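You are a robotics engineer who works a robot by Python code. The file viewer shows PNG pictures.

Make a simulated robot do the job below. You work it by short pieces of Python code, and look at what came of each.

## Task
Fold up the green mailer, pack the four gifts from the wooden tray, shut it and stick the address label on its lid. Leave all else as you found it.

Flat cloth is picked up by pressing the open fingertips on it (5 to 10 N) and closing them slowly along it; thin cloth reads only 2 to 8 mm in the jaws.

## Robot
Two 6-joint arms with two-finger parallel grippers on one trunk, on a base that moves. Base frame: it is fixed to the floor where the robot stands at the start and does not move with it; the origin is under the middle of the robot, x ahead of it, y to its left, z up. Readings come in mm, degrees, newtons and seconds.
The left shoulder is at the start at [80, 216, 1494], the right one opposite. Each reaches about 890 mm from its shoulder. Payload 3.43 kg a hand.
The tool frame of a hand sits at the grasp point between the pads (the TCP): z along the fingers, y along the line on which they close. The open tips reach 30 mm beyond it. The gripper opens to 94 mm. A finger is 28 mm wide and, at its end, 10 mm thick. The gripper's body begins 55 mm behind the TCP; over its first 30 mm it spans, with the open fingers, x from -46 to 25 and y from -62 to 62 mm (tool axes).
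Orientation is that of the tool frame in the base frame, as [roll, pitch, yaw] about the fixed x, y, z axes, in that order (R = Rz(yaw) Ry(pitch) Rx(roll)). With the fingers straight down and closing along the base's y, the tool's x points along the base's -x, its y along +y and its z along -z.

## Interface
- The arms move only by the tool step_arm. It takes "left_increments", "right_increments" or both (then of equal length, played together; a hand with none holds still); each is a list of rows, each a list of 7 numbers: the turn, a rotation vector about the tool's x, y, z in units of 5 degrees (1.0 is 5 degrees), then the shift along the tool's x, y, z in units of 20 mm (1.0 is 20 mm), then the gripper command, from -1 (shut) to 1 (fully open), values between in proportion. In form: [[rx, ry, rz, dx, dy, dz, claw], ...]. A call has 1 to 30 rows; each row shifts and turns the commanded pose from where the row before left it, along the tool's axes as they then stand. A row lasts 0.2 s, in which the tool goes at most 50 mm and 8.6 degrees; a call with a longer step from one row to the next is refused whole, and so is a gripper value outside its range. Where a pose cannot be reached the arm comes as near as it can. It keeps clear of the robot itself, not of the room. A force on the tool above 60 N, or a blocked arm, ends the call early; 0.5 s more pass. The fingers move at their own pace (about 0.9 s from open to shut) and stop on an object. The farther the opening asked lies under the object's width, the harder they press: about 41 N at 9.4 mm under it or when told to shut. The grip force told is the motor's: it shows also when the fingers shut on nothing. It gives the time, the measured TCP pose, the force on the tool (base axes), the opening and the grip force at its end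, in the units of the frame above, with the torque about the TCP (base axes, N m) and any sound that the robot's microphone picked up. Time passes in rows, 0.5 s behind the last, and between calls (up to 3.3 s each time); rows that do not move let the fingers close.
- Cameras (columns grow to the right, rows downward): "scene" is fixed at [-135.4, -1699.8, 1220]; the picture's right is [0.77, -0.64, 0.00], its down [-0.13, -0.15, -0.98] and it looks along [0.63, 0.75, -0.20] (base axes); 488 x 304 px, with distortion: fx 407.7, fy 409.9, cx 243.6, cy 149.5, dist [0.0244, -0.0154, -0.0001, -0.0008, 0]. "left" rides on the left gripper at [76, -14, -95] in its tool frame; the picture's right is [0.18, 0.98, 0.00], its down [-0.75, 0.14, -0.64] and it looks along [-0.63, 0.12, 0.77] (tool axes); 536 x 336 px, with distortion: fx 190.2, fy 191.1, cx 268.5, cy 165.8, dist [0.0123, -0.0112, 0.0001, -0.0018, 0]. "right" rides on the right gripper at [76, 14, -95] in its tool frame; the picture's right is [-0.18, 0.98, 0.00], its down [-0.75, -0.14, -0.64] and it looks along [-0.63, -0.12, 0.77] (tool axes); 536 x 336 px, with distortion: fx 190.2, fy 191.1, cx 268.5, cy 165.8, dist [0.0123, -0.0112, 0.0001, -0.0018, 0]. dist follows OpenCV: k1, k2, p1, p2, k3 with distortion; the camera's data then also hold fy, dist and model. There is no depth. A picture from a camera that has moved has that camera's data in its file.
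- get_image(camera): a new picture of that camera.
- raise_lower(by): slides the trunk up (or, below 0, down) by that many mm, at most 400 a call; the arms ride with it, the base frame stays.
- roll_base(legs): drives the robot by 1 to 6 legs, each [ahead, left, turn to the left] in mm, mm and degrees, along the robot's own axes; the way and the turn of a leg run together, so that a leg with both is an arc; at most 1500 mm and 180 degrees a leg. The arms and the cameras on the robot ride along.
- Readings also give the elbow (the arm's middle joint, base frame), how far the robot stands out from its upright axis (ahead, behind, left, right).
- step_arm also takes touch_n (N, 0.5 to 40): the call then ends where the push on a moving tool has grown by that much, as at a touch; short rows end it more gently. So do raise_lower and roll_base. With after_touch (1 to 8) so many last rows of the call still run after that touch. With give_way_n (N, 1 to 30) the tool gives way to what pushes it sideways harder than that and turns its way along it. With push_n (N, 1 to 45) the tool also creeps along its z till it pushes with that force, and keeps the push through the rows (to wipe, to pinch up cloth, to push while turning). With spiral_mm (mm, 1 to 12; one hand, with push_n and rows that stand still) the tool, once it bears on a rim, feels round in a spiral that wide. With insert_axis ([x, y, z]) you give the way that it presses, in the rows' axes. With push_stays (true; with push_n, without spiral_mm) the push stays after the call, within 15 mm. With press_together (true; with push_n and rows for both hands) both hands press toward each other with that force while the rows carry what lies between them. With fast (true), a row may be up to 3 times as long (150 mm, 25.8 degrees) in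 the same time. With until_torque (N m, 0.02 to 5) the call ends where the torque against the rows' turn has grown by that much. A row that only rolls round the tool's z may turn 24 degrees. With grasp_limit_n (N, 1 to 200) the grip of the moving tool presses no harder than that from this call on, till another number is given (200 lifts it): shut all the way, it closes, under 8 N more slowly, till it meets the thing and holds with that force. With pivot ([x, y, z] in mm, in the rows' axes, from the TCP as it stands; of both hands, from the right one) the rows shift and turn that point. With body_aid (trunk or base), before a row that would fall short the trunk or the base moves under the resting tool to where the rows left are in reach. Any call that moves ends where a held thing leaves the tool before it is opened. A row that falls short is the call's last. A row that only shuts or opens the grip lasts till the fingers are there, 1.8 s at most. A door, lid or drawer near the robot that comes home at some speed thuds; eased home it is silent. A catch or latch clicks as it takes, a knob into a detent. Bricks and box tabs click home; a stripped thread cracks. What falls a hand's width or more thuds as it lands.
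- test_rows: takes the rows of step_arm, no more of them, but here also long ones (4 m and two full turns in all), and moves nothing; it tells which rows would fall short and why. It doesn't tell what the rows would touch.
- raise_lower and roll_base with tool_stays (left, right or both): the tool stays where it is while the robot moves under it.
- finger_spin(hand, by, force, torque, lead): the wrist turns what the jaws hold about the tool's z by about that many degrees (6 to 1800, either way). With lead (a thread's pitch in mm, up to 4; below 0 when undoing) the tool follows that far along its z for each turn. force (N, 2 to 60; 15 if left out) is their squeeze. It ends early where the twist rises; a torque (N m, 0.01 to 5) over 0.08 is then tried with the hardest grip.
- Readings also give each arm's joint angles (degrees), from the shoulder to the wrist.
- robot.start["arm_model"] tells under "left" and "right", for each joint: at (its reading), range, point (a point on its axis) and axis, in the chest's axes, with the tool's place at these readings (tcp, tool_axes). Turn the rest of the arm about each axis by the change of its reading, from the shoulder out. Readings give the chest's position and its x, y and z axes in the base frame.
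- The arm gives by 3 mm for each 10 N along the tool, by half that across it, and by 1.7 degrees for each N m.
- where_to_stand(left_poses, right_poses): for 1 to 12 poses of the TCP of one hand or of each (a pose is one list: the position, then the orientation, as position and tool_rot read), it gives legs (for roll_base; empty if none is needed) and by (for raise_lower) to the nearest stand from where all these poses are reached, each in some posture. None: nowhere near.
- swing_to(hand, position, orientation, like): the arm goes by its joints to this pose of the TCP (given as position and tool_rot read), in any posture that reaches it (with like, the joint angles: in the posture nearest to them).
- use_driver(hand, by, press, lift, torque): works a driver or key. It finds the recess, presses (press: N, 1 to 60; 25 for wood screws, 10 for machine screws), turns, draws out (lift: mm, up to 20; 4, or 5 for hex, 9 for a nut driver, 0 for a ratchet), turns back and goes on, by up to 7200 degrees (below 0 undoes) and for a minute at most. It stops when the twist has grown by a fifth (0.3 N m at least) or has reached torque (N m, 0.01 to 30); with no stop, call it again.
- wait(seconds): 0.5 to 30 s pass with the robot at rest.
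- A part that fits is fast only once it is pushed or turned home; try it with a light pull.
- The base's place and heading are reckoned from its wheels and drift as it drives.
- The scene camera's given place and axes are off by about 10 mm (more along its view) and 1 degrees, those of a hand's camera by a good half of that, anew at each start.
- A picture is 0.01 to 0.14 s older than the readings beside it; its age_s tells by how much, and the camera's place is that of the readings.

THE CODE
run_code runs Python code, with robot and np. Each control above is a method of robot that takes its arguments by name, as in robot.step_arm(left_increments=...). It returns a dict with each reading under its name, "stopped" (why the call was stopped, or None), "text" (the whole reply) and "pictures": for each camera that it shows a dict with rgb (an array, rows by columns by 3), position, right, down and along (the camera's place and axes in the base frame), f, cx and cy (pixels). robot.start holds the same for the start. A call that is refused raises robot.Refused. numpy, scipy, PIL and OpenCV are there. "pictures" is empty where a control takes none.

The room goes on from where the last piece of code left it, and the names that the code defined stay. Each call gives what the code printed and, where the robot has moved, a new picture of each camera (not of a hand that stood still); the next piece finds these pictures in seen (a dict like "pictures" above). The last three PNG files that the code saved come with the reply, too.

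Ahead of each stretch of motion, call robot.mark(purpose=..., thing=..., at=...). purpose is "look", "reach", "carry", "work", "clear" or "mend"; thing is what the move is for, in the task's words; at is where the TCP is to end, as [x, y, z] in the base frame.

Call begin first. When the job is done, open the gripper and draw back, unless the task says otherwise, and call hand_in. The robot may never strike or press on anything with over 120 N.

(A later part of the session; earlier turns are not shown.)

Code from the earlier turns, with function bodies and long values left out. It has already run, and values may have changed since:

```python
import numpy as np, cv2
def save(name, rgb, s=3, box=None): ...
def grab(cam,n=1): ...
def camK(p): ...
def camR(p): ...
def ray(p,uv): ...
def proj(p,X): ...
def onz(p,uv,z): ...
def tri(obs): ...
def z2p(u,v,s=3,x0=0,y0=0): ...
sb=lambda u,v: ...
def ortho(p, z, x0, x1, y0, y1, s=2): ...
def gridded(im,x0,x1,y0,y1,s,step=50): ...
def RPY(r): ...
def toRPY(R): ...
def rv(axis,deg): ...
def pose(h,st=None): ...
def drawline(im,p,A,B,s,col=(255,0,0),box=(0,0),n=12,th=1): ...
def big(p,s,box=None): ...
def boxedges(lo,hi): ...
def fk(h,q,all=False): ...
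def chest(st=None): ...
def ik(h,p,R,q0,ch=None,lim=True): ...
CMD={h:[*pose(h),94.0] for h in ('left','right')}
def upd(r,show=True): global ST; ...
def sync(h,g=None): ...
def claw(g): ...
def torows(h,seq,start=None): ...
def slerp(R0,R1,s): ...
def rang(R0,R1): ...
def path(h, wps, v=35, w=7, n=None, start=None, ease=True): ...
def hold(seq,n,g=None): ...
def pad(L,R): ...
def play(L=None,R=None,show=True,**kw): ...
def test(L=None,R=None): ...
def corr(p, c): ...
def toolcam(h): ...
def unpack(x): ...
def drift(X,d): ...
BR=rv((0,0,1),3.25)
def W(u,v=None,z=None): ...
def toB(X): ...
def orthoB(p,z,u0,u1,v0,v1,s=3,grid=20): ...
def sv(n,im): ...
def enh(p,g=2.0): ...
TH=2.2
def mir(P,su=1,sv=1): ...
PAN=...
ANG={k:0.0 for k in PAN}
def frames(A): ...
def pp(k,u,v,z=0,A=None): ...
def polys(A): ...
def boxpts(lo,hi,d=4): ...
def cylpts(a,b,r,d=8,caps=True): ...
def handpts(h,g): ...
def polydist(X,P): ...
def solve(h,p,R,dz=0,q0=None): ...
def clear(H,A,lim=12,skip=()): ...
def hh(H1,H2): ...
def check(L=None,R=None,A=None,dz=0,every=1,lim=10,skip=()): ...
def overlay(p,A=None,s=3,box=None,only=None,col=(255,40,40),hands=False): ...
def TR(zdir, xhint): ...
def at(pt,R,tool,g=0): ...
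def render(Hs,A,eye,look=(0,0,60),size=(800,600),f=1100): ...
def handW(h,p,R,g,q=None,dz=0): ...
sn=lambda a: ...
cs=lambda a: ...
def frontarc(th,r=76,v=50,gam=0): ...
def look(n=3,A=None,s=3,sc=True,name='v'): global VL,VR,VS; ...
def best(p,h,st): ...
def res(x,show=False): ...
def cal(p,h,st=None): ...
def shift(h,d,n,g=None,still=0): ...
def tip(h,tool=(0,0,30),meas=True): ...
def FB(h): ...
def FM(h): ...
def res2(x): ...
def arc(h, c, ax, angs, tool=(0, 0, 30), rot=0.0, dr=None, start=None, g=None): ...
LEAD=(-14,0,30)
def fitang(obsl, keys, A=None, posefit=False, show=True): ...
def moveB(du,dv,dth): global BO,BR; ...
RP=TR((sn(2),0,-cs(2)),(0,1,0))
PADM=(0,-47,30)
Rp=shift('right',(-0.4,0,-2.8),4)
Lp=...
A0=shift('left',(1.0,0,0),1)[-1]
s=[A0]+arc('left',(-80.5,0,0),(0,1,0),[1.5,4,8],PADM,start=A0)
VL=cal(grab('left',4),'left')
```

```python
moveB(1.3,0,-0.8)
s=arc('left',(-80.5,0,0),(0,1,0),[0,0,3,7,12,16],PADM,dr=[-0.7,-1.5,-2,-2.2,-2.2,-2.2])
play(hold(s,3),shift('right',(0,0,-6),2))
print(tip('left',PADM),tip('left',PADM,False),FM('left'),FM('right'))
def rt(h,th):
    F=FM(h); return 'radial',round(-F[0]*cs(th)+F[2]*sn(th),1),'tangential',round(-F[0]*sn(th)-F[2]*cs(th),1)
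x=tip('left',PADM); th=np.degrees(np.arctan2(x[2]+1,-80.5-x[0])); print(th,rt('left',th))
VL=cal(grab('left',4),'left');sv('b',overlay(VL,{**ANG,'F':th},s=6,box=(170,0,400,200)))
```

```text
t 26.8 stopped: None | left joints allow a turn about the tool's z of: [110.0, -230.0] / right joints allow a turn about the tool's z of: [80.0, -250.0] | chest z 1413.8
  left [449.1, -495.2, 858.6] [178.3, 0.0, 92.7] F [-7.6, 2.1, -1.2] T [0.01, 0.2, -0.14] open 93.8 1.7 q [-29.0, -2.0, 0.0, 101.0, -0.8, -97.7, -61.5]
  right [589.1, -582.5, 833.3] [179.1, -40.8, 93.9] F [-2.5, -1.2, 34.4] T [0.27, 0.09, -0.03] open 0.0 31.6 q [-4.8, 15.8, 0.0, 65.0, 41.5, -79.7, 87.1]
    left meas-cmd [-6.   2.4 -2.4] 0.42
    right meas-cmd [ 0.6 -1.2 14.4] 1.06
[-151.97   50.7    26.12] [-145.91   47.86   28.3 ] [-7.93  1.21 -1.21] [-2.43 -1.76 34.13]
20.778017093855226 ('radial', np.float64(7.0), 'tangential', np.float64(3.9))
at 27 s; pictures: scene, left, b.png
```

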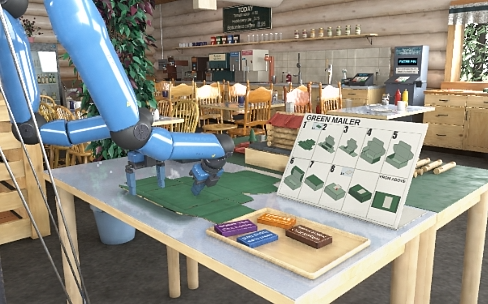

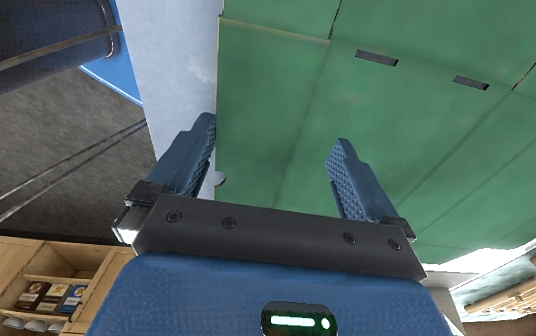

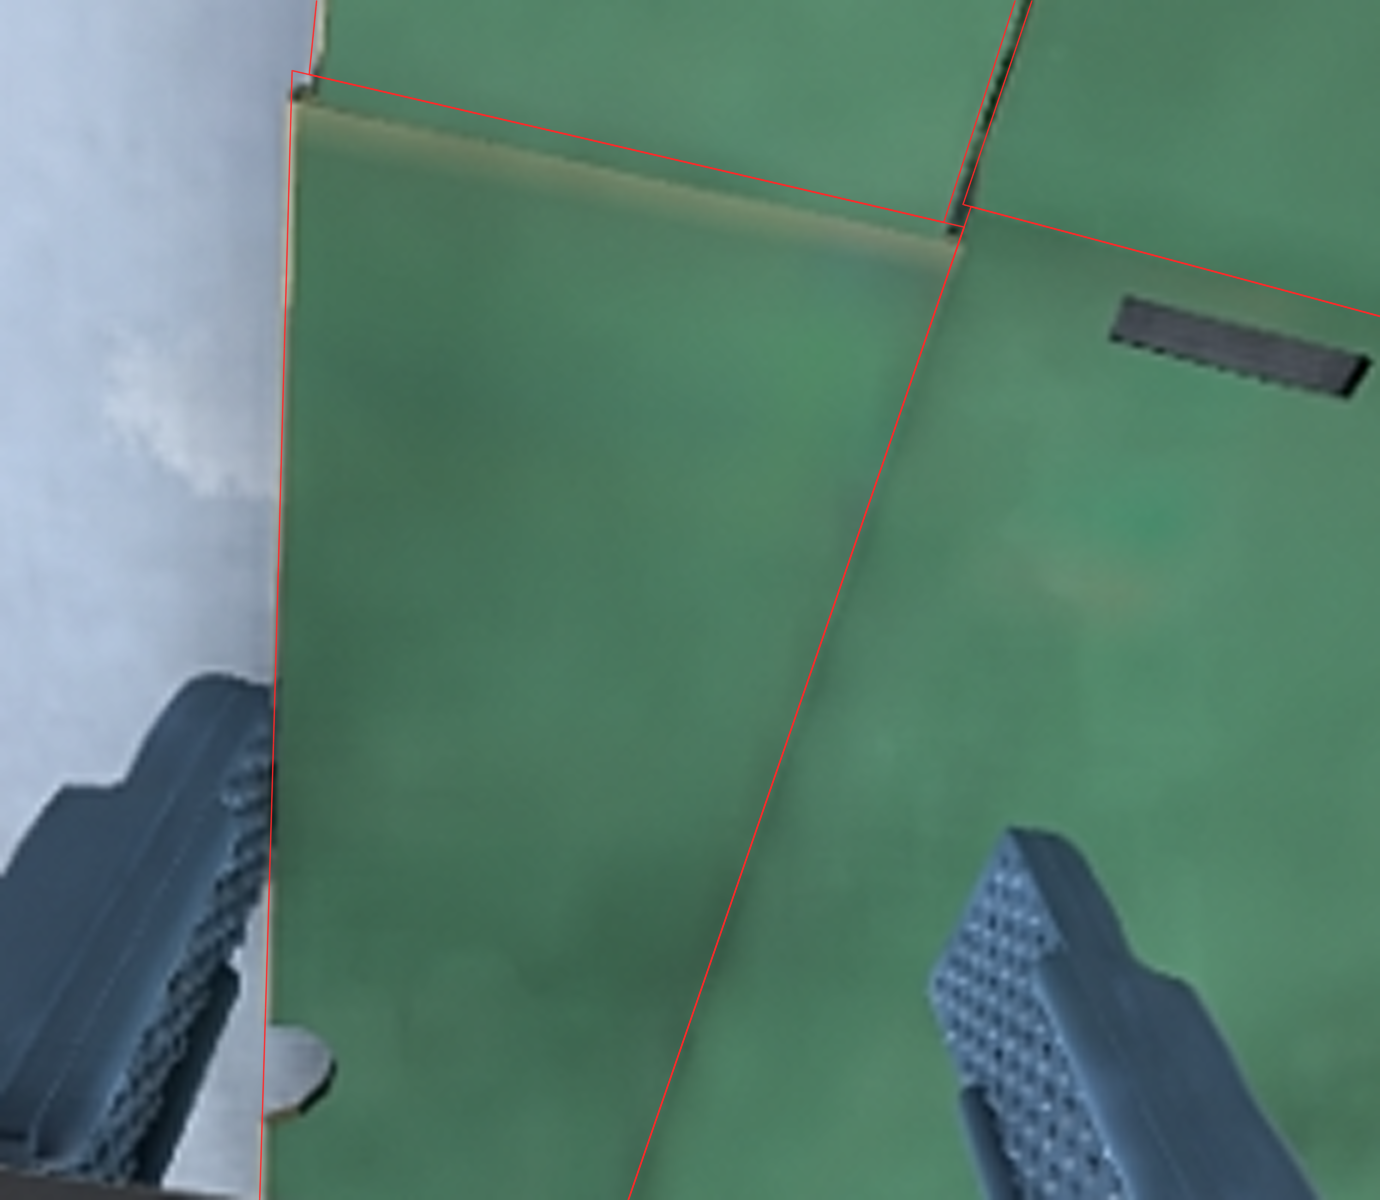

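```python
s=arc('left',(-80.5,0,0),(0,1,0),[4,11,18,25,32,37],PADM,dr=[-0.7,-1.2,-1.5,-1.5,-1.5,-1.5])
robot.mark(purpose='work',thing='green mailer',at=s[-1][0].round().tolist())
play(hold(s,3))
print(tip('left',PADM),tip('left',PADM,False),FM('left'),FM('right'))
x=tip('left',PADM); th=np.degrees(np.arctan2(x[2]+1,-80.5-x[0])); print(th,rt('left',th),np.hypot(x[2],x[0]+80.5))
VL=cal(grab('left',4),'left');sv('b',overlay(VL,{**ANG,'F':th},s=6,box=(170,0,400,200)))
```

```text
t 28.8 stopped: None | left joints allow a turn about the tool's z of: [100.0, -230.0] | chest z 1413.8
  left [480.9, -495.6, 894.1] [178.4, -0.1, 92.8] F [-5.5, 0.5, 2.3] T [0.0, 0.25, -0.02] open 93.8 1.6 q [-26.6, 3.1, 0.0, 101.5, -0.7, -103.5, -63.9]
  right [590.0, -583.5, 834.8] [179.0, -40.8, 93.9] F [-1.4, -2.0, 34.0] T [0.26, 0.05, -0.02] open 0.0 31.9 q [-4.8, 15.8, 0.0, 65.0, 41.5, -79.6, 87.1]
    left meas-cmd [-5.1  0.8  0.7] 0.46
[-120.27   49.05   61.7 ] [-114.97   47.86   60.66] [-5.47  1.11  2.22] [-1.28 -1.3  34.38]
57.61524397158151 ('radial', np.float64(4.8), 'tangential', np.float64(3.4)) 73.4045182152211
at 29 s; pictures: scene, left, b.png
```

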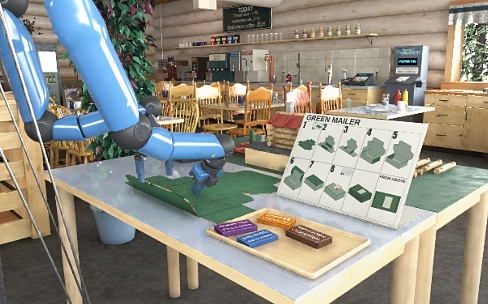

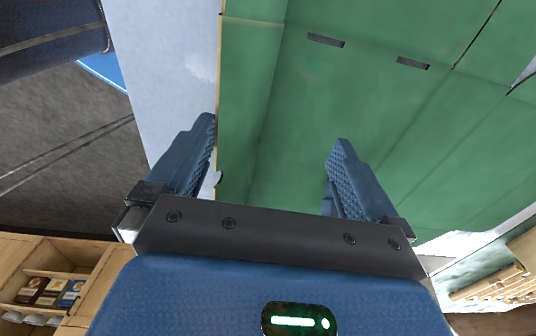

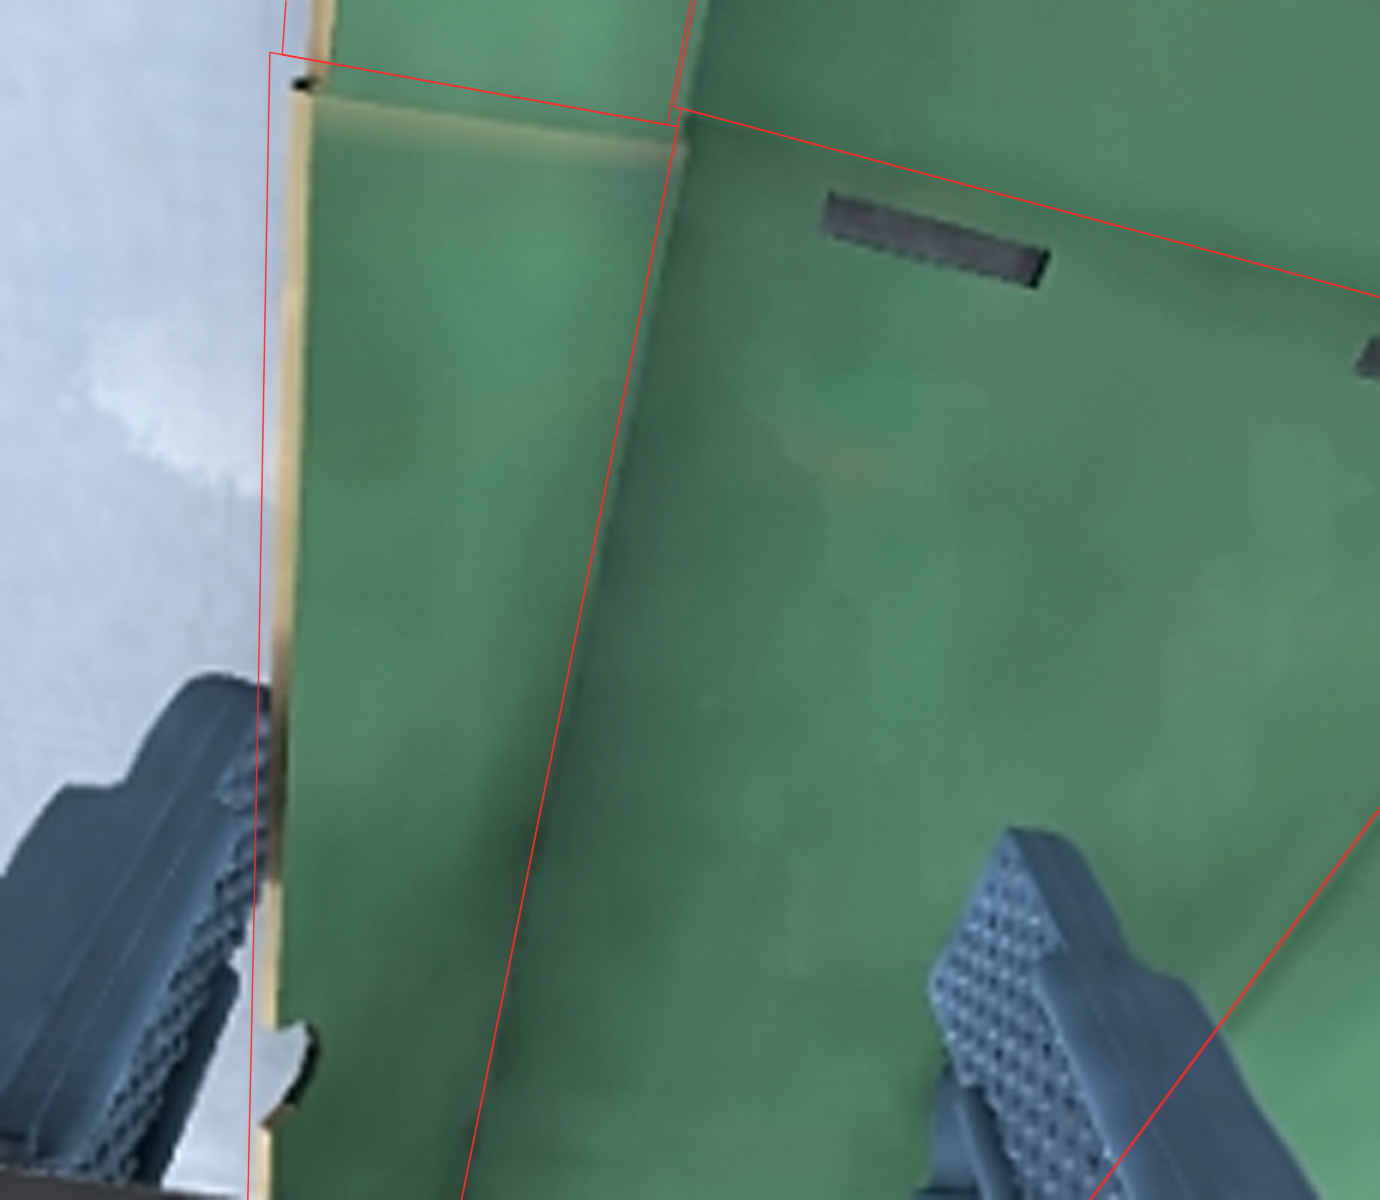

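```python
moveB(0.7,-1.5,0)
def fw(th,r,ex=0): return at((-80.5-r*cs(th)-1.1*sn(th)+ex,49.5,r*sn(th)-1.1*cs(th)),CMD['left'][1],PADM,94)
s=[fw(65,66,3),fw(74,62,3),fw(84,60,3),fw(94,60,3),fw(103,60,3),fw(110,60,3)]
check(s,None,[{**ANG,'F':t} for t in (65,74,84,94,103,110)],lim=15)
robot.mark(purpose='work',thing='green mailer',at=s[-1][0].round().tolist())
play(hold(s,2))
x=tip('left',PADM); th=np.degrees(np.arctan2(x[2],-80.5-x[0]-1.1)); print(x,th,FM('left'),rt('left',th),np.hypot(x[2],x[0]+80.5))
Va=cal(grab('left',3),'left');sv('a',overlay(Va,{**ANG,'F':th},s=3))
s=[fw(100,60),fw(88,60),fw(76,62),fw(68,64)]
robot.mark(purpose='clear',thing='green mailer',at=s[-1][0].round().tolist())
play(hold(s,2)); print(FM('left'))
VL=cal(grab('left',3),'left');sv('b',overlay(VL,{**ANG,'F':90},s=3))
VR=cal(grab('right',3),'right');sv('c',overlay(VR,{**ANG,'F':90},s=3))
```

```text
0  l q[-26, 5, 99, -1, -102, -64] {'f-:F': -1.0} r q {'f+:floor': -1.0, 'f+:table': -13.1, 'f-:floor': -1.0, 'f-:table': -13.1} hh 55.1
1  l q[-25, 6, 97, -1, -102, -65] {'f-:F': -1.0} r q {'f+:floor': -1.0, 'f+:table': -13.1, 'f-:floor': -1.0, 'f-:table': -13.1} hh 46.9
2  l q[-25, 8, 95, -1, -101, -66] {'f-:F': -1.0} r q {'f+:floor': -1.0, 'f+:table': -13.1, 'f-:floor': -1.0, 'f-:table': -13.1} hh 39.5
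3  l q[-24, 9, 93, -1, -101, -66] {'f-:F': -1.0} r q {'f+:floor': -1.0, 'f+:table': -13.1, 'f-:floor': -1.0, 'f-:table': -13.1} hh 33.3
4  l q[-24, 11, 91, -1, -100, -67] {'f-:F': -1.1} r q {'f+:floor': -1.0, 'f+:table': -13.1, 'f-:floor': -1.0, 'f-:table': -13.1} hh 28.8
5  l q[-23, 12, 90, -1, -100, -67] {'f-:F': -1.1} r q {'f+:floor': -1.0, 'f+:table': -13.1, 'f-:floor': -1.0, 'f-:table': -13.1} hh 26.8
t 30.5 stopped: None | left joints allow a turn about the tool's z of: [100.0, -240.0] | chest z 1413.2
  left [540.5, -492.1, 891.4] [178.2, -0.1, 92.9] F [-3.4, -1.0, 1.8] T [-0.04, 0.17, 0.01] open 93.8 1.9 q [-23.2, 11.4, 0.0, 90.5, -0.6, -100.6, -67.1]
  right [590.0, -583.6, 834.8] [179.0, -40.9, 93.9] F [-1.2, -1.2, 33.5] T [0.27, 0.03, 0.01] open 0.0 31.0 q [-4.8, 15.8, 0.0, 65.0, 41.5, -79.7, 87.1]
    left meas-cmd [-3.1  1.9  1.9] 0.24
[-61.17  51.68  58.84] 109.15148626995287 [-3.65 -1.54  1.1 ] ('radial', np.float64(-0.2), 'tangential', np.float64(3.8)) 61.93362801433058
t 32.5 stopped: None | left joints allow a turn about the tool's z of: [100.0, -230.0] | chest z 1413.2
  left [495.8, -492.6, 891.6] [177.9, 0.0, 93.0] F [-1.2, 0.0, 0.2] T [0.0, 0.05, -0.02] open 93.8 0.1 q [-25.8, 4.6, 0.0, 99.3, -0.9, -102.2, -64.5]
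  right [590.1, -583.6, 834.8] [179.1, -40.9, 93.9] F [-2.4, -1.0, 34.9] T [0.29, 0.11, 0.03] open 0.0 31.8 q [-4.8, 15.8, 0.0, 65.0, 41.5, -79.8, 87.1]
    left meas-cmd [-0.4  3.3 -0. ] 0.1
[-0.7   0.05 -0.07]
at 33 s; pictures: scene, left, a.png, b.png, c.png
```

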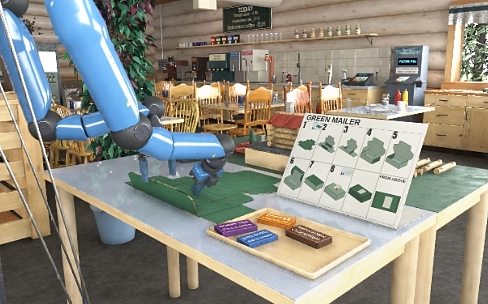

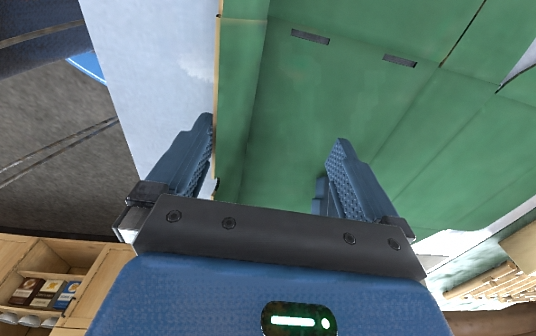

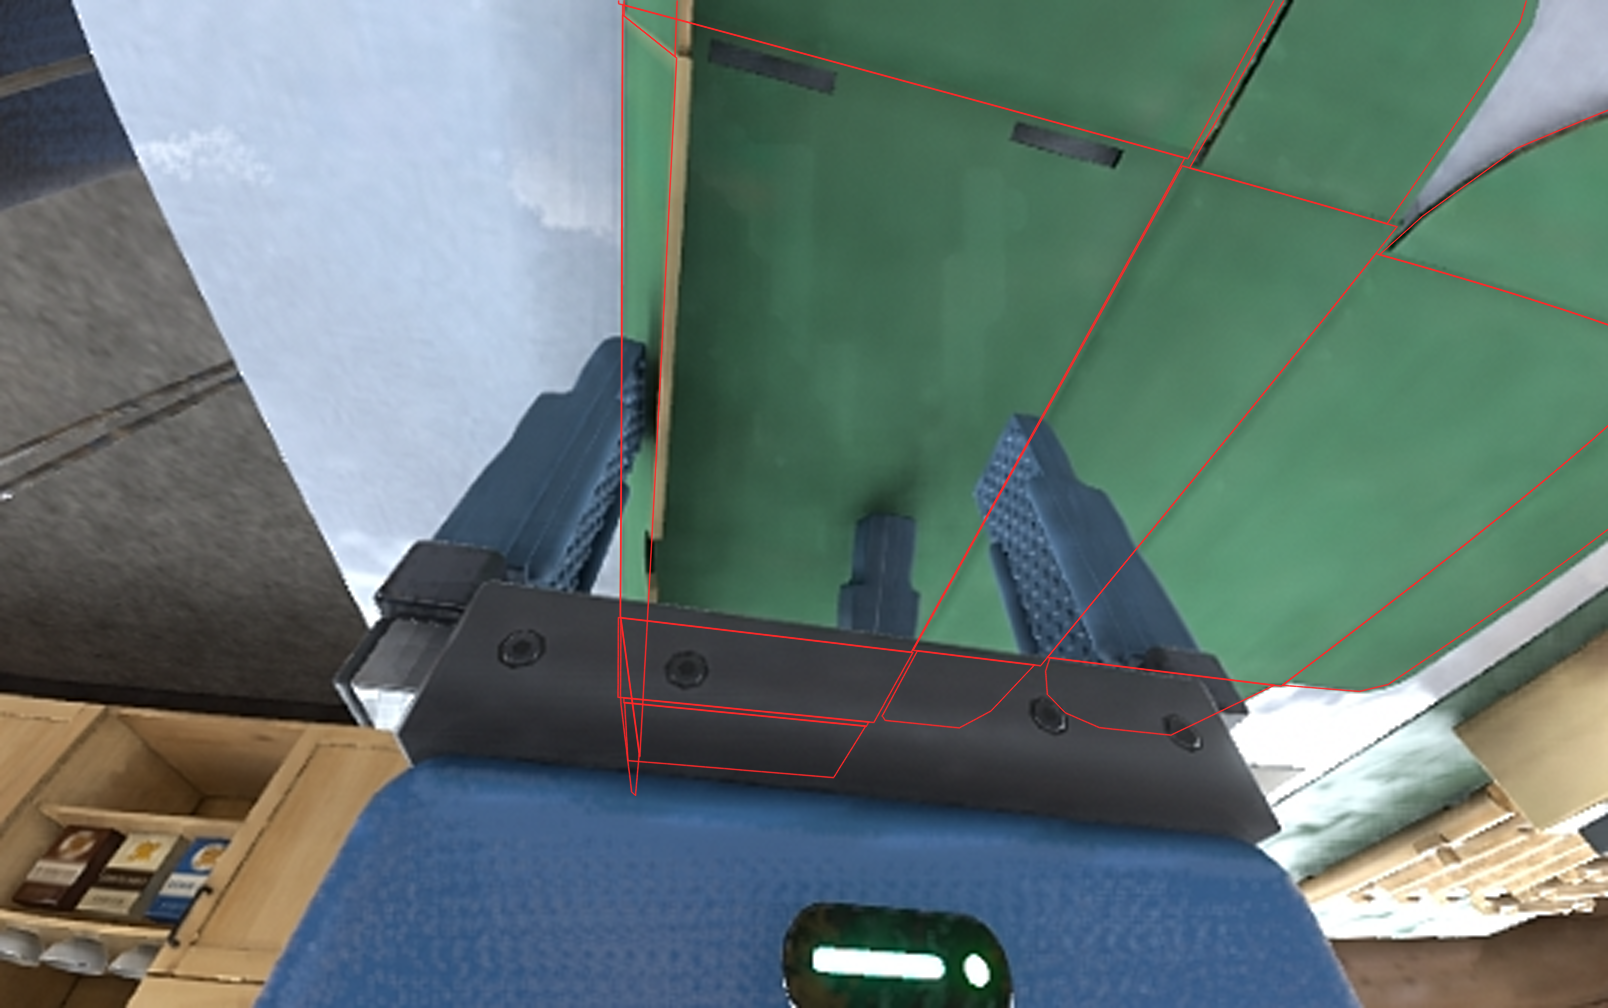

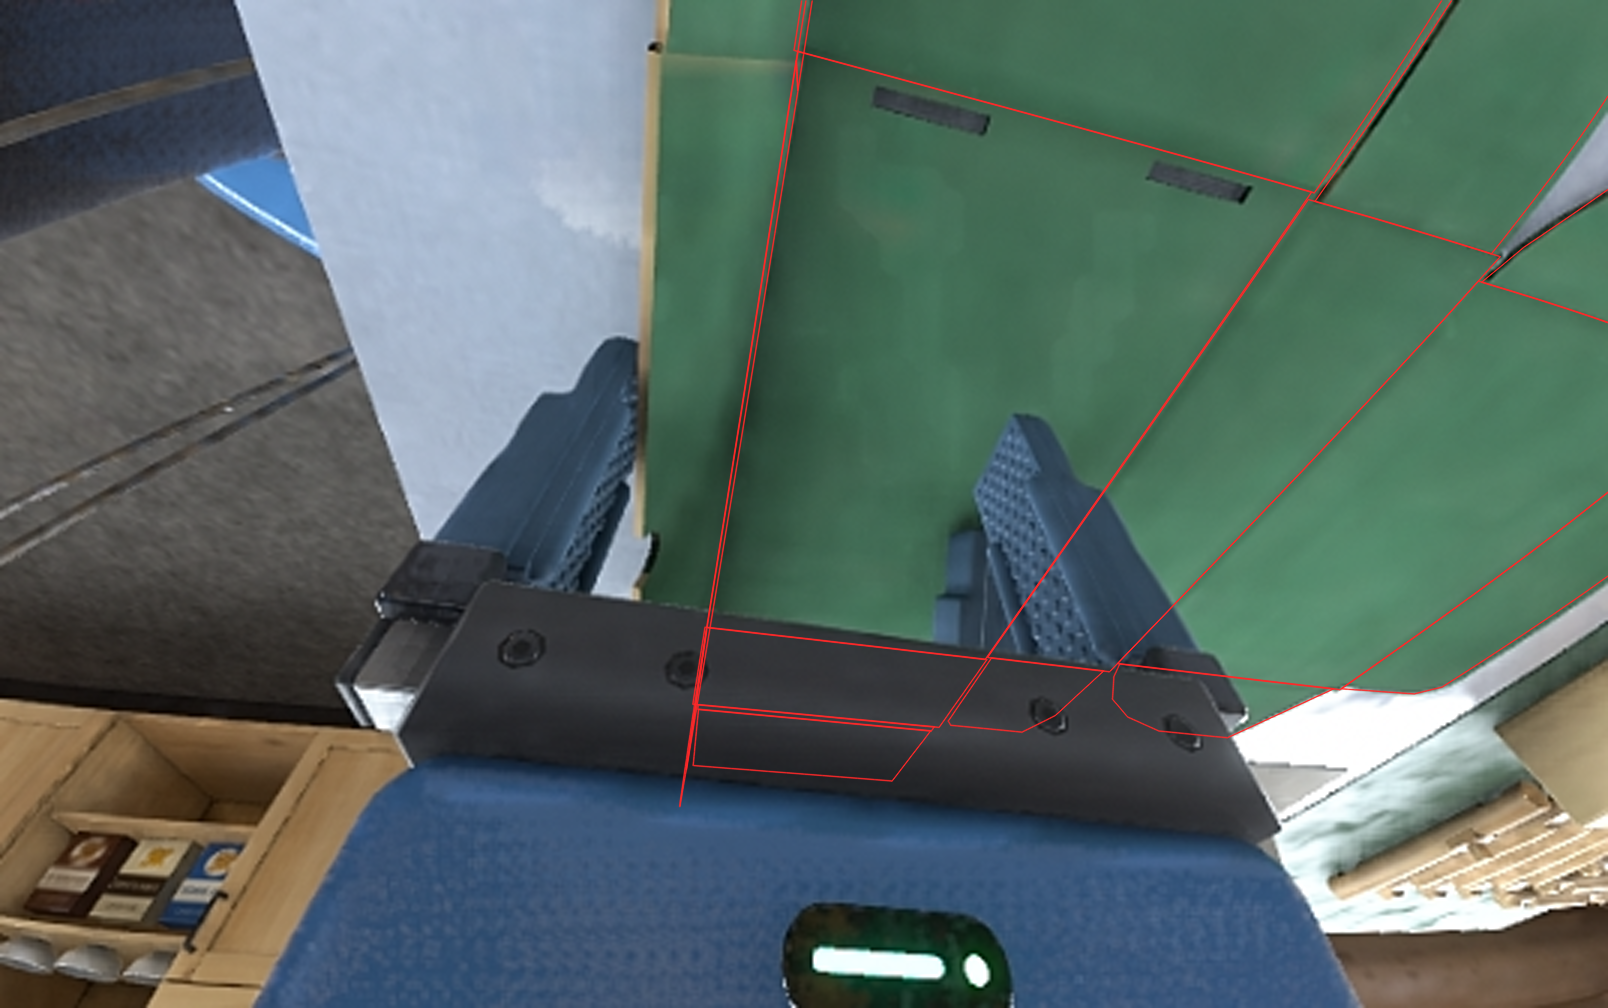

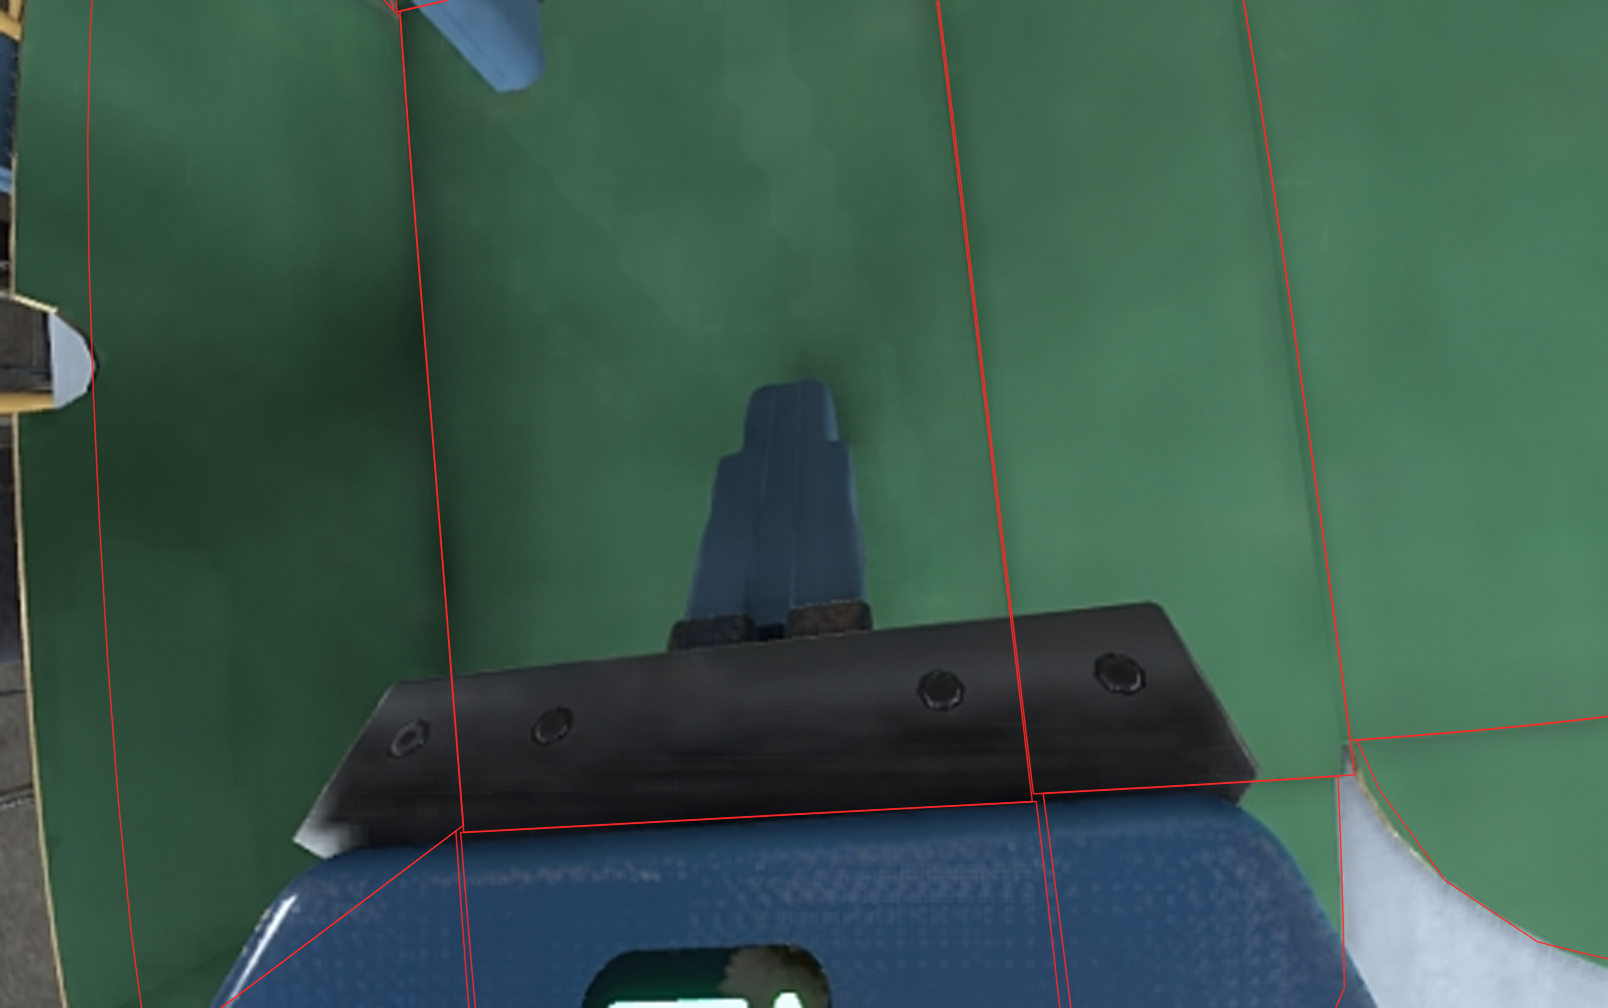

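```python
def fw(th,r,ex=0,v=62):
    return at((-80.5-r*cs(th)-1.1*sn(th)+ex*sn(th),v,r*sn(th)-1.1*cs(th)*-1*-1+ex*cs(th)),CMD['left'][1],PADM,94)
T=[80,95,110,122,133,141,145]
s=[fw(t,60,3,min(62,55+i*4)) for i,t in enumerate(T)]
CMDr=CMD['right']; CMD['right']=[*pose('right'),0]
check(s,None,[{**ANG,'F':t} for t in T],lim=15); CMD['right']=CMDr
```

```text
0  l q[-24, 7, 96, -1, -102, -66] {'f-:F': -1.1} r q {'f+:floor': 0.8, 'f+:table': 3.0, 'f-:floor': 0.6, 'f-:table': 2.8} hh 50.1
1  l q[-23, 9, 94, -1, -101, -67] {'f-:F': -1.1} r q {'f+:floor': 0.8, 'f+:table': 3.0, 'f-:floor': 0.6, 'f-:table': 2.8} hh 45.1
2  l q[-22, 11, 90, -1, -100, -68] {'f-:F': -1.1} r q {'f+:floor': 0.8, 'f+:table': 3.0, 'f-:floor': 0.6, 'f-:table': 2.8} hh 43.3
3  l q[-21, 13, 87, -1, -98, -69] {'f-:F': -1.1} r q {'f+:floor': 0.8, 'f+:table': 3.0, 'f-:floor': 0.6, 'f-:table': 2.8} hh 42.1
4  l q[-21, 14, 84, -1, -96, -69] {'f-:F': -1.1} r q {'f+:floor': 0.8, 'f+:table': 3.0, 'f-:floor': 0.6, 'f-:table': 2.8, 'body:F': 14.0} hh 42.0
5  l q[-21, 15, 82, -1, -95, -70] {'f-:F': -1.1} r q {'f+:floor': 0.8, 'f+:table': 3.0, 'f-:floor': 0.6, 'f-:table': 2.8, 'body:F': 7.0, 'body:eFR': 10.1} hh 41.9
6  l q[-21, 15, 81, -1, -94, -70] {'f-:F': -1.0} r q {'f+:floor': 0.8, 'f+:table': 3.0, 'f-:floor': 0.6, 'f-:table': 2.8, 'body:F': 4.0, 'body:eFR': 9.4} hh 41.9
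at 33 s; pictures: none, as the robot has not moved
```

```python
robot.mark(purpose='work',thing='green mailer',at=s[-1][0].round().tolist())
play(hold(s,2))
x=tip('left',PADM); th=np.degrees(np.arctan2(x[2]-0.9,-80.5-x[0]-0.6)); print(x,th,FM('left'),rt('left',th),np.hypot(x[2],x[0]+80.5))
Va=cal(grab('left',3),'left');sv('a',overlay(Va,{**ANG,'F':th},s=3))
s=[fw(135,60),fw(120,60),fw(105,61),fw(90,63),fw(78,66)]
robot.mark(purpose='clear',thing='green mailer',at=s[-1][0].round().tolist())
play(hold(s,3)); print(FM('left'))
VL=cal(grab('left',3),'left');sv('b',overlay(VL,{**ANG,'F':90},s=3))
VS=cal(grab('scene',2),'scene');sv('c',overlay(VS,{**ANG,'F':90},8,(100,120,300,240)))
```

```text
t 34.4 stopped: None | left joints allow a turn about the tool's z of: [100.0, -240.0] | chest z 1413.3
  left [566.6, -478.1, 870.2] [179.7, -0.1, 92.8] F [-12.2, 1.2, 12.8] T [-0.13, 1.0, -0.1] open 94.2 2.1 q [-20.2, 15.5, 0.0, 80.9, 0.0, -96.4, -70.2]
  right [589.9, -583.5, 834.8] [178.6, -40.8, 94.2] F [0.4, -0.9, 31.7] T [0.24, 0.01, 0.04] open 0.0 32.0 q [-4.8, 15.9, 0.0, 64.7, 41.4, -79.3, 86.9]
    left meas-cmd [-4.3  2.4  4.6] 1.71
[-35.36  64.74  38.85] 140.31680906940088 [-12.11   0.93  13.95] ('radial', np.float64(-0.4), 'tangential', np.float64(18.5)) 59.56175294957898
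t 36.1 stopped: None | left joints allow a turn about the tool's z of: [100.0, -230.0] | chest z 1413.4
  left [504.5, -482.3, 895.3] [177.9, -0.1, 93.0] F [-0.4, 0.6, 0.5] T [0.01, -0.01, 0.02] open 93.6 0.0 q [-23.7, 5.4, 0.0, 99.1, -0.9, -102.7, -66.6]
  right [590.1, -583.5, 834.8] [179.2, -40.9, 93.9] F [-1.6, -1.5, 35.2] T [0.26, 0.07, 0.01] open 0.0 31.4 q [-4.8, 15.8, 0.0, 65.0, 41.5, -79.8, 87.1]
    left meas-cmd [-1.4  0.7 -1.8] 0.14
[-0.34  0.18 -0.21]
at 36 s; pictures: scene, left, a.png, b.png, c.png
```

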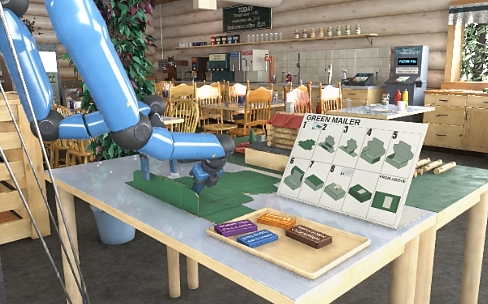

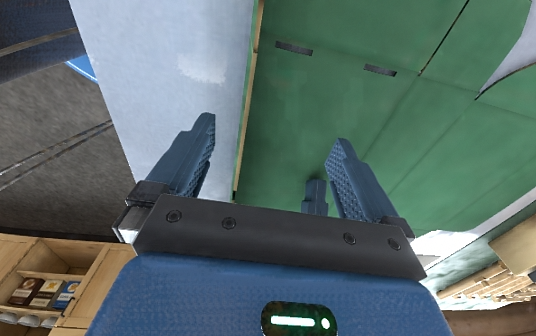

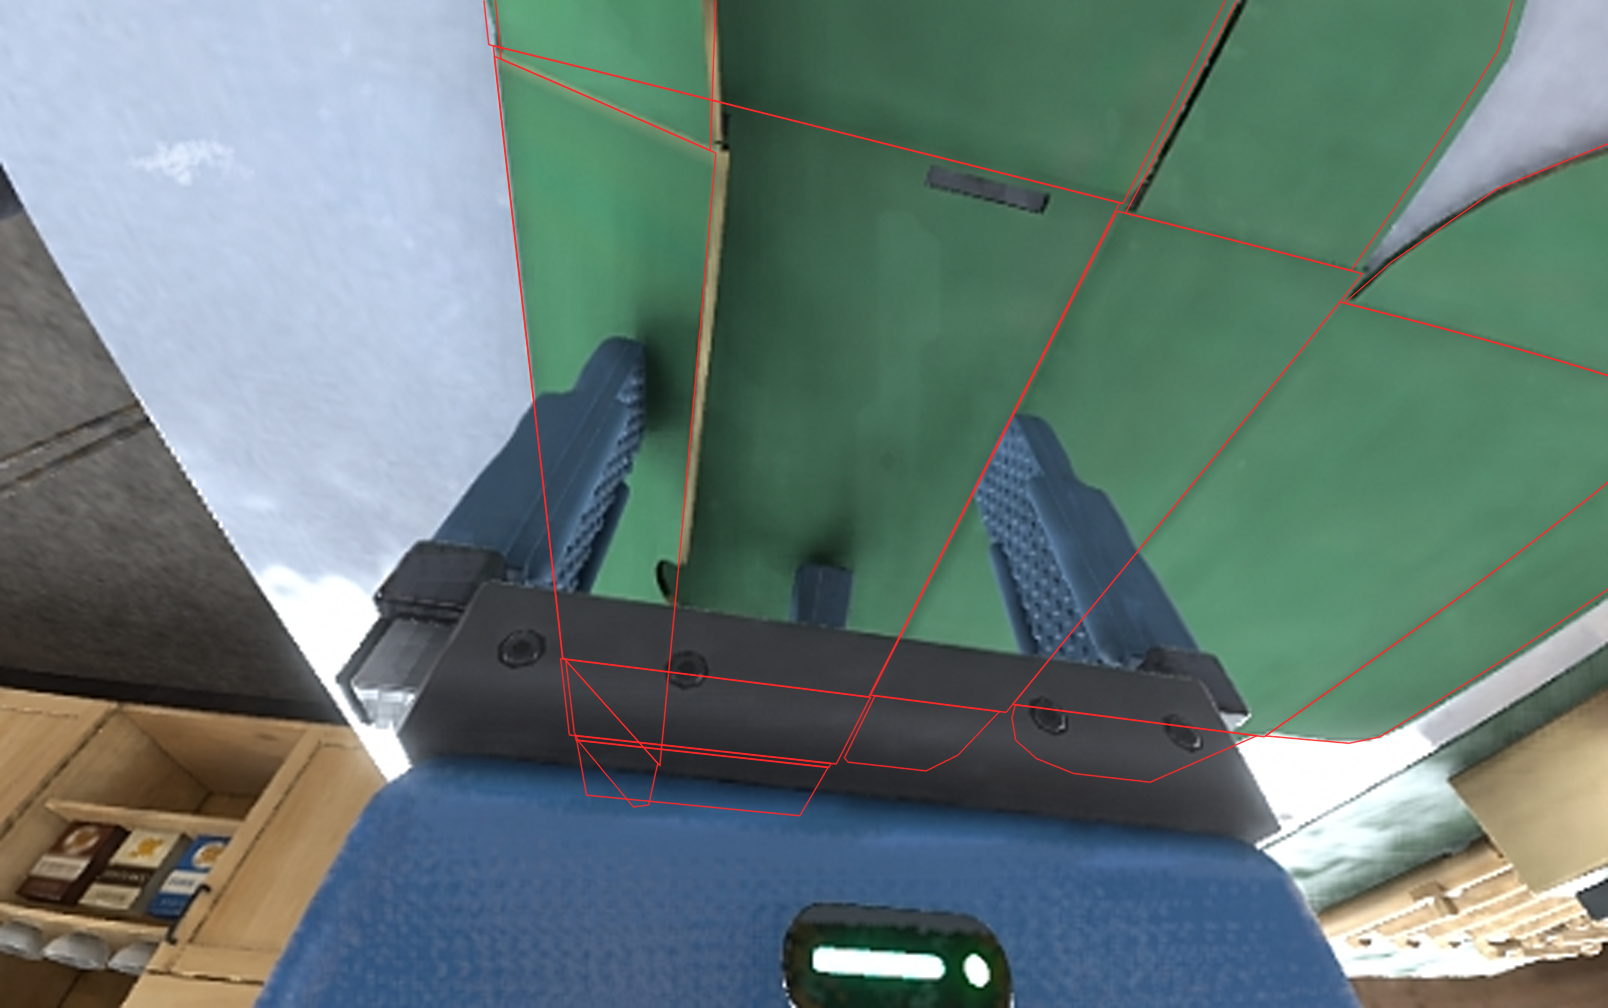

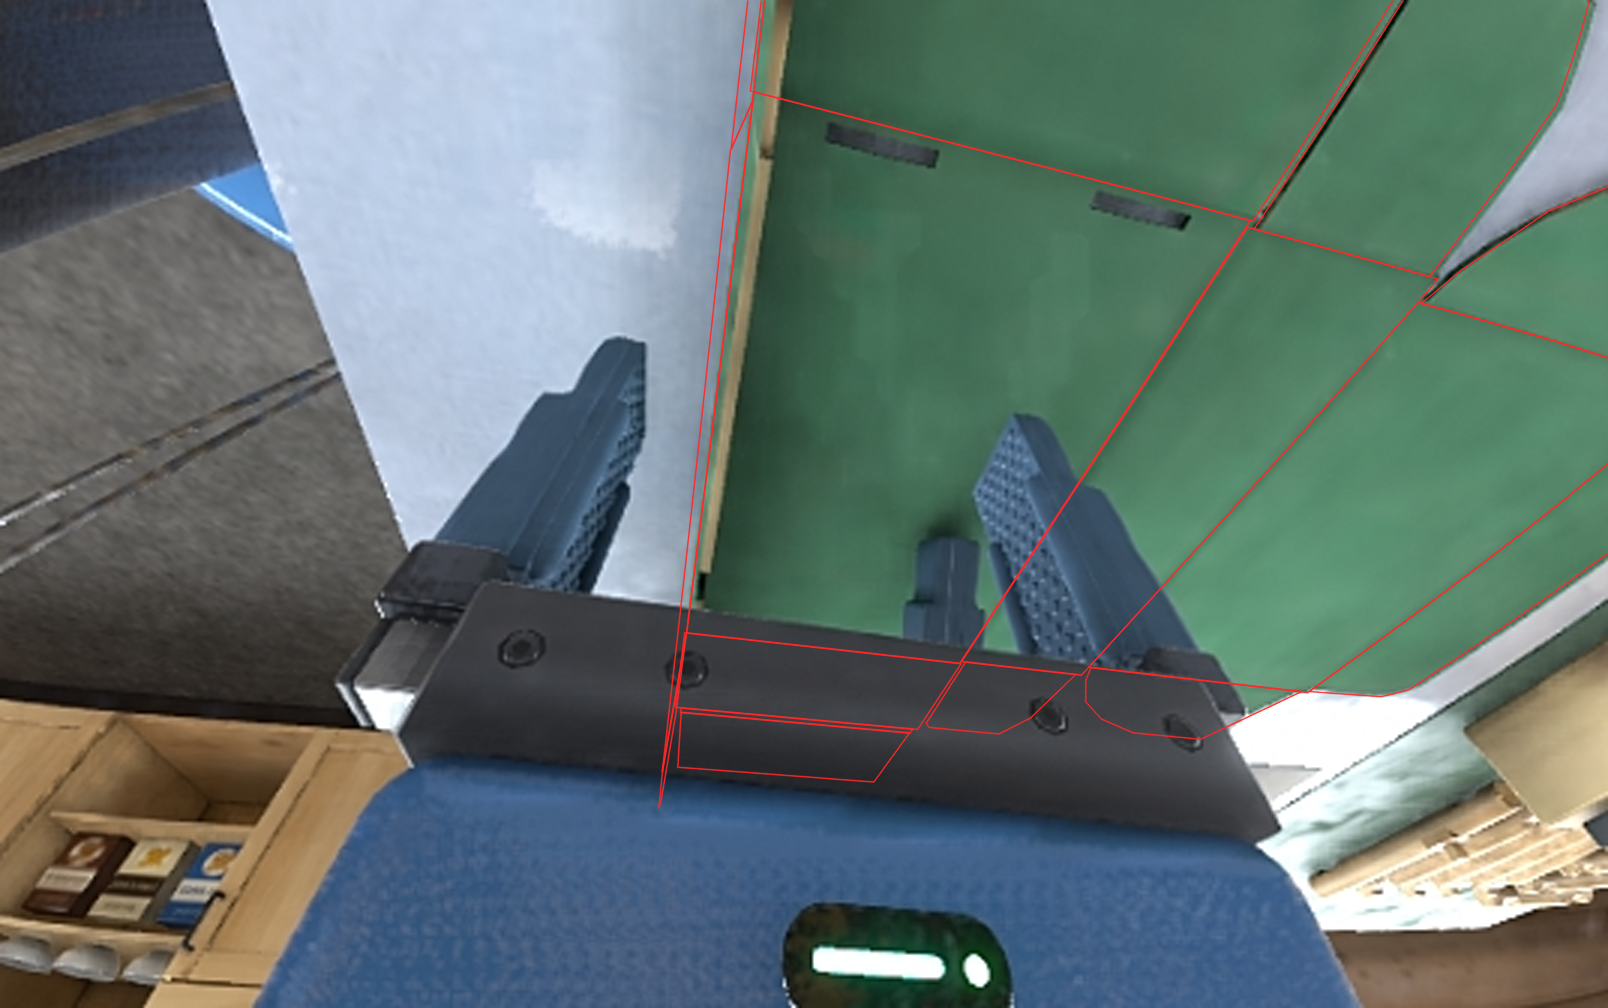

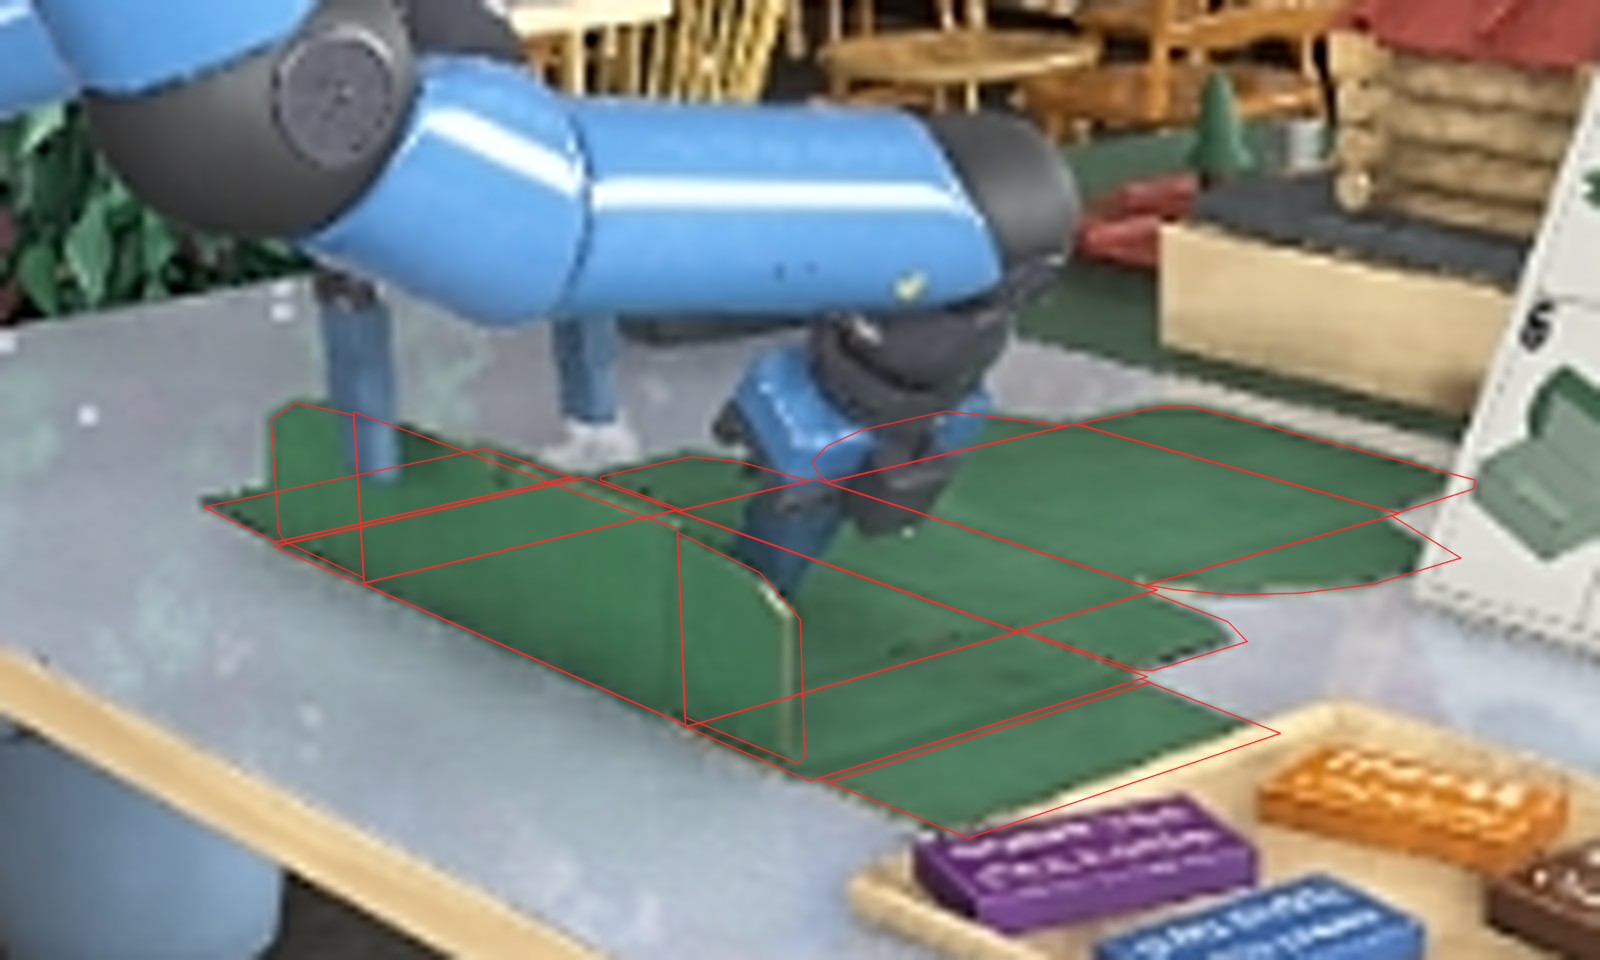

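```python
ANG['F']=93
def pushpose(h,k,A,uv,R,g=0,side=-1,parts=('f+','f-'),ex=0,tool=(0,0,30)):
    # the fingers touch panel k from its outer (side=-1) or inner face, the tool point over the flat-blank place uv
    Rk,tk=frames(A)[k]; n=side*Rk[:,2]; c=Rk@np.array([*uv,0.])+tk
    X=np.vstack([handpts(h,g)[q] for q in parts]); X=(X-np.array(tool))@(BR.T@R).T+c
    loc=(X-tk)@Rk; P=np.array(PAN[k][3],np.float32)
    m=np.array([cv2.pointPolygonTest(P,(float(a),float(b)),True)>-0.5 for a,b in loc[:,:2]])
    off=(-(X[m]-c)@n).max()+TH/2-ex
    return at(c+n*off,R,tool,g)
def pcheck(L=None,R=None,A=None,**k):
    old={h:CMD[h] for h in CMD}
    for h in CMD: CMD[h]=[*pose(h),CMD[h][2]]
    try: check(L,R,A,**k)
    finally: CMD.update(old)
VD=TR((0,0,-1),(-1,0,0))
D=np.array([-75,45,0.])
# slide: right hand eases to about 20 N and drags, left hand lifts over the wall and goes to the ear
p,R,g=CMD['right']
Rp=path('right',[(p+[0,0,5],None),(p+[0,0,5]+BR@D,None)],n=10)
Lp=path('left',[(CMD['left'][0]+[0,0,26],None,94),at((-100+D[0],160+D[1],100),slerp(CMD['left'][1],VD,.7),(0,0,30),20),at((-110+D[0],178+D[1],60),VD,(0,0,30),0)],n=13,w=8.3)
Rp=hold([tuple(CMD['right'])],1)+Rp
for i,(a,b) in enumerate(zip(*pad(Lp,Rp))): print(i,toB(a[0]+a[1]@np.array([0,0,30])),a[2],toB(b[0]+b[1]@np.array(LEAD)),round(np.linalg.norm(torows('left',Lp)[i][:3])*5,1))
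test(Lp,Rp)
```

```text
0 [-48.33  62.66  82.73] 94.0 [ 29.29 -30.25 -14.2 ] 0.0
1 [-60.    75.81  92.71] 87.1782640986417 [ 29.29 -30.25 -14.2 ] 5.8
2 [-76.11  93.96  93.73] 77.75992602122002 [ 29.17 -30.18  -9.2 ] 7.9
3 [-92.23 112.11  94.75] 68.34158794379837 [ 20.36 -24.89  -9.2 ] 7.9
4 [-108.35  130.23   95.77] 58.923249866376715 [ 11.55 -19.61  -9.2 ] 7.9
5 [-124.48  148.35   96.8 ] 49.504911788955056 [  2.74 -14.32  -9.2 ] 7.9
6 [-140.61  166.45   97.82] 40.08657371153338 [-6.07 -9.03 -9.2 ] 7.9
7 [-156.73  184.53   98.84] 30.668235634111717 [-14.88  -3.75  -9.2 ] 7.9
8 [-172.86  202.6    99.86] 21.249897556690044 [-23.69   1.54  -9.2 ] 7.9
9 [-177.58  209.65   89.7 ] 14.848731203142247 [-32.5    6.82  -9.2 ] 7.9
10 [-180.56  215.     77.82] 8.909238721885346 [-41.31  12.11  -9.2 ] 7.9
11 [-183.52  220.34   65.94] 2.969746240628446 [-45.71  14.75  -9.2 ] 7.9
12 [-185.  223.   60.] 3.552713678800501e-15 [-45.71  14.75  -9.2 ] 4.0
every row is in reach
at 36 s; pictures: scene
```

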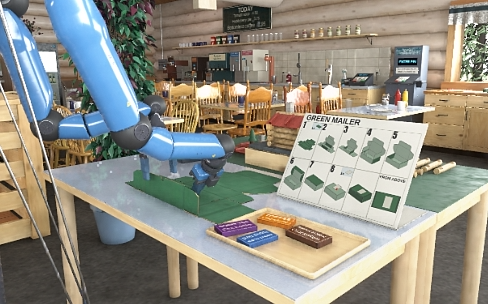

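```python
robot.mark(purpose='work',thing='green mailer',at=Rp[-1][0].round().tolist())
play(hold(Lp,2),Rp)
print(FM('left'),FM('right'))
moveB(D[0]+3,D[1]-2,0)
look()
```

```text
t 40.1 stopped: None | left joints allow a turn about the tool's z of: [170.0, -170.0] / right joints allow a turn about the tool's z of: [70.0, -260.0] | chest z 1413.5
  left [362.9, -325.8, 890.2] [179.8, 0.2, -177.8] F [-0.3, -0.5, 0.3] T [-0.01, 0.01, -0.03] open 0.2 32.0 q [2.0, -20.3, 0.0, 123.1, -0.1, -102.7, -3.0]
  right [514.9, -541.4, 834.3] [178.7, -40.3, 93.9] F [5.0, -6.2, 22.3] T [-0.01, -0.19, -0.04] open 0.0 31.8 q [-12.9, 3.8, 0.0, 81.5, 40.0, -77.2, 96.3]
    left meas-cmd [-1.3  2.1 -0.9] 0.28
    right meas-cmd [ 3.  -2.2 10.4] 1.05
[ 0.07 -0.14 -0.11] [ 5.6 -6.7 23. ]
at 40 s; pictures: scene, right, left, vl.png, vr.png, vs.png
```

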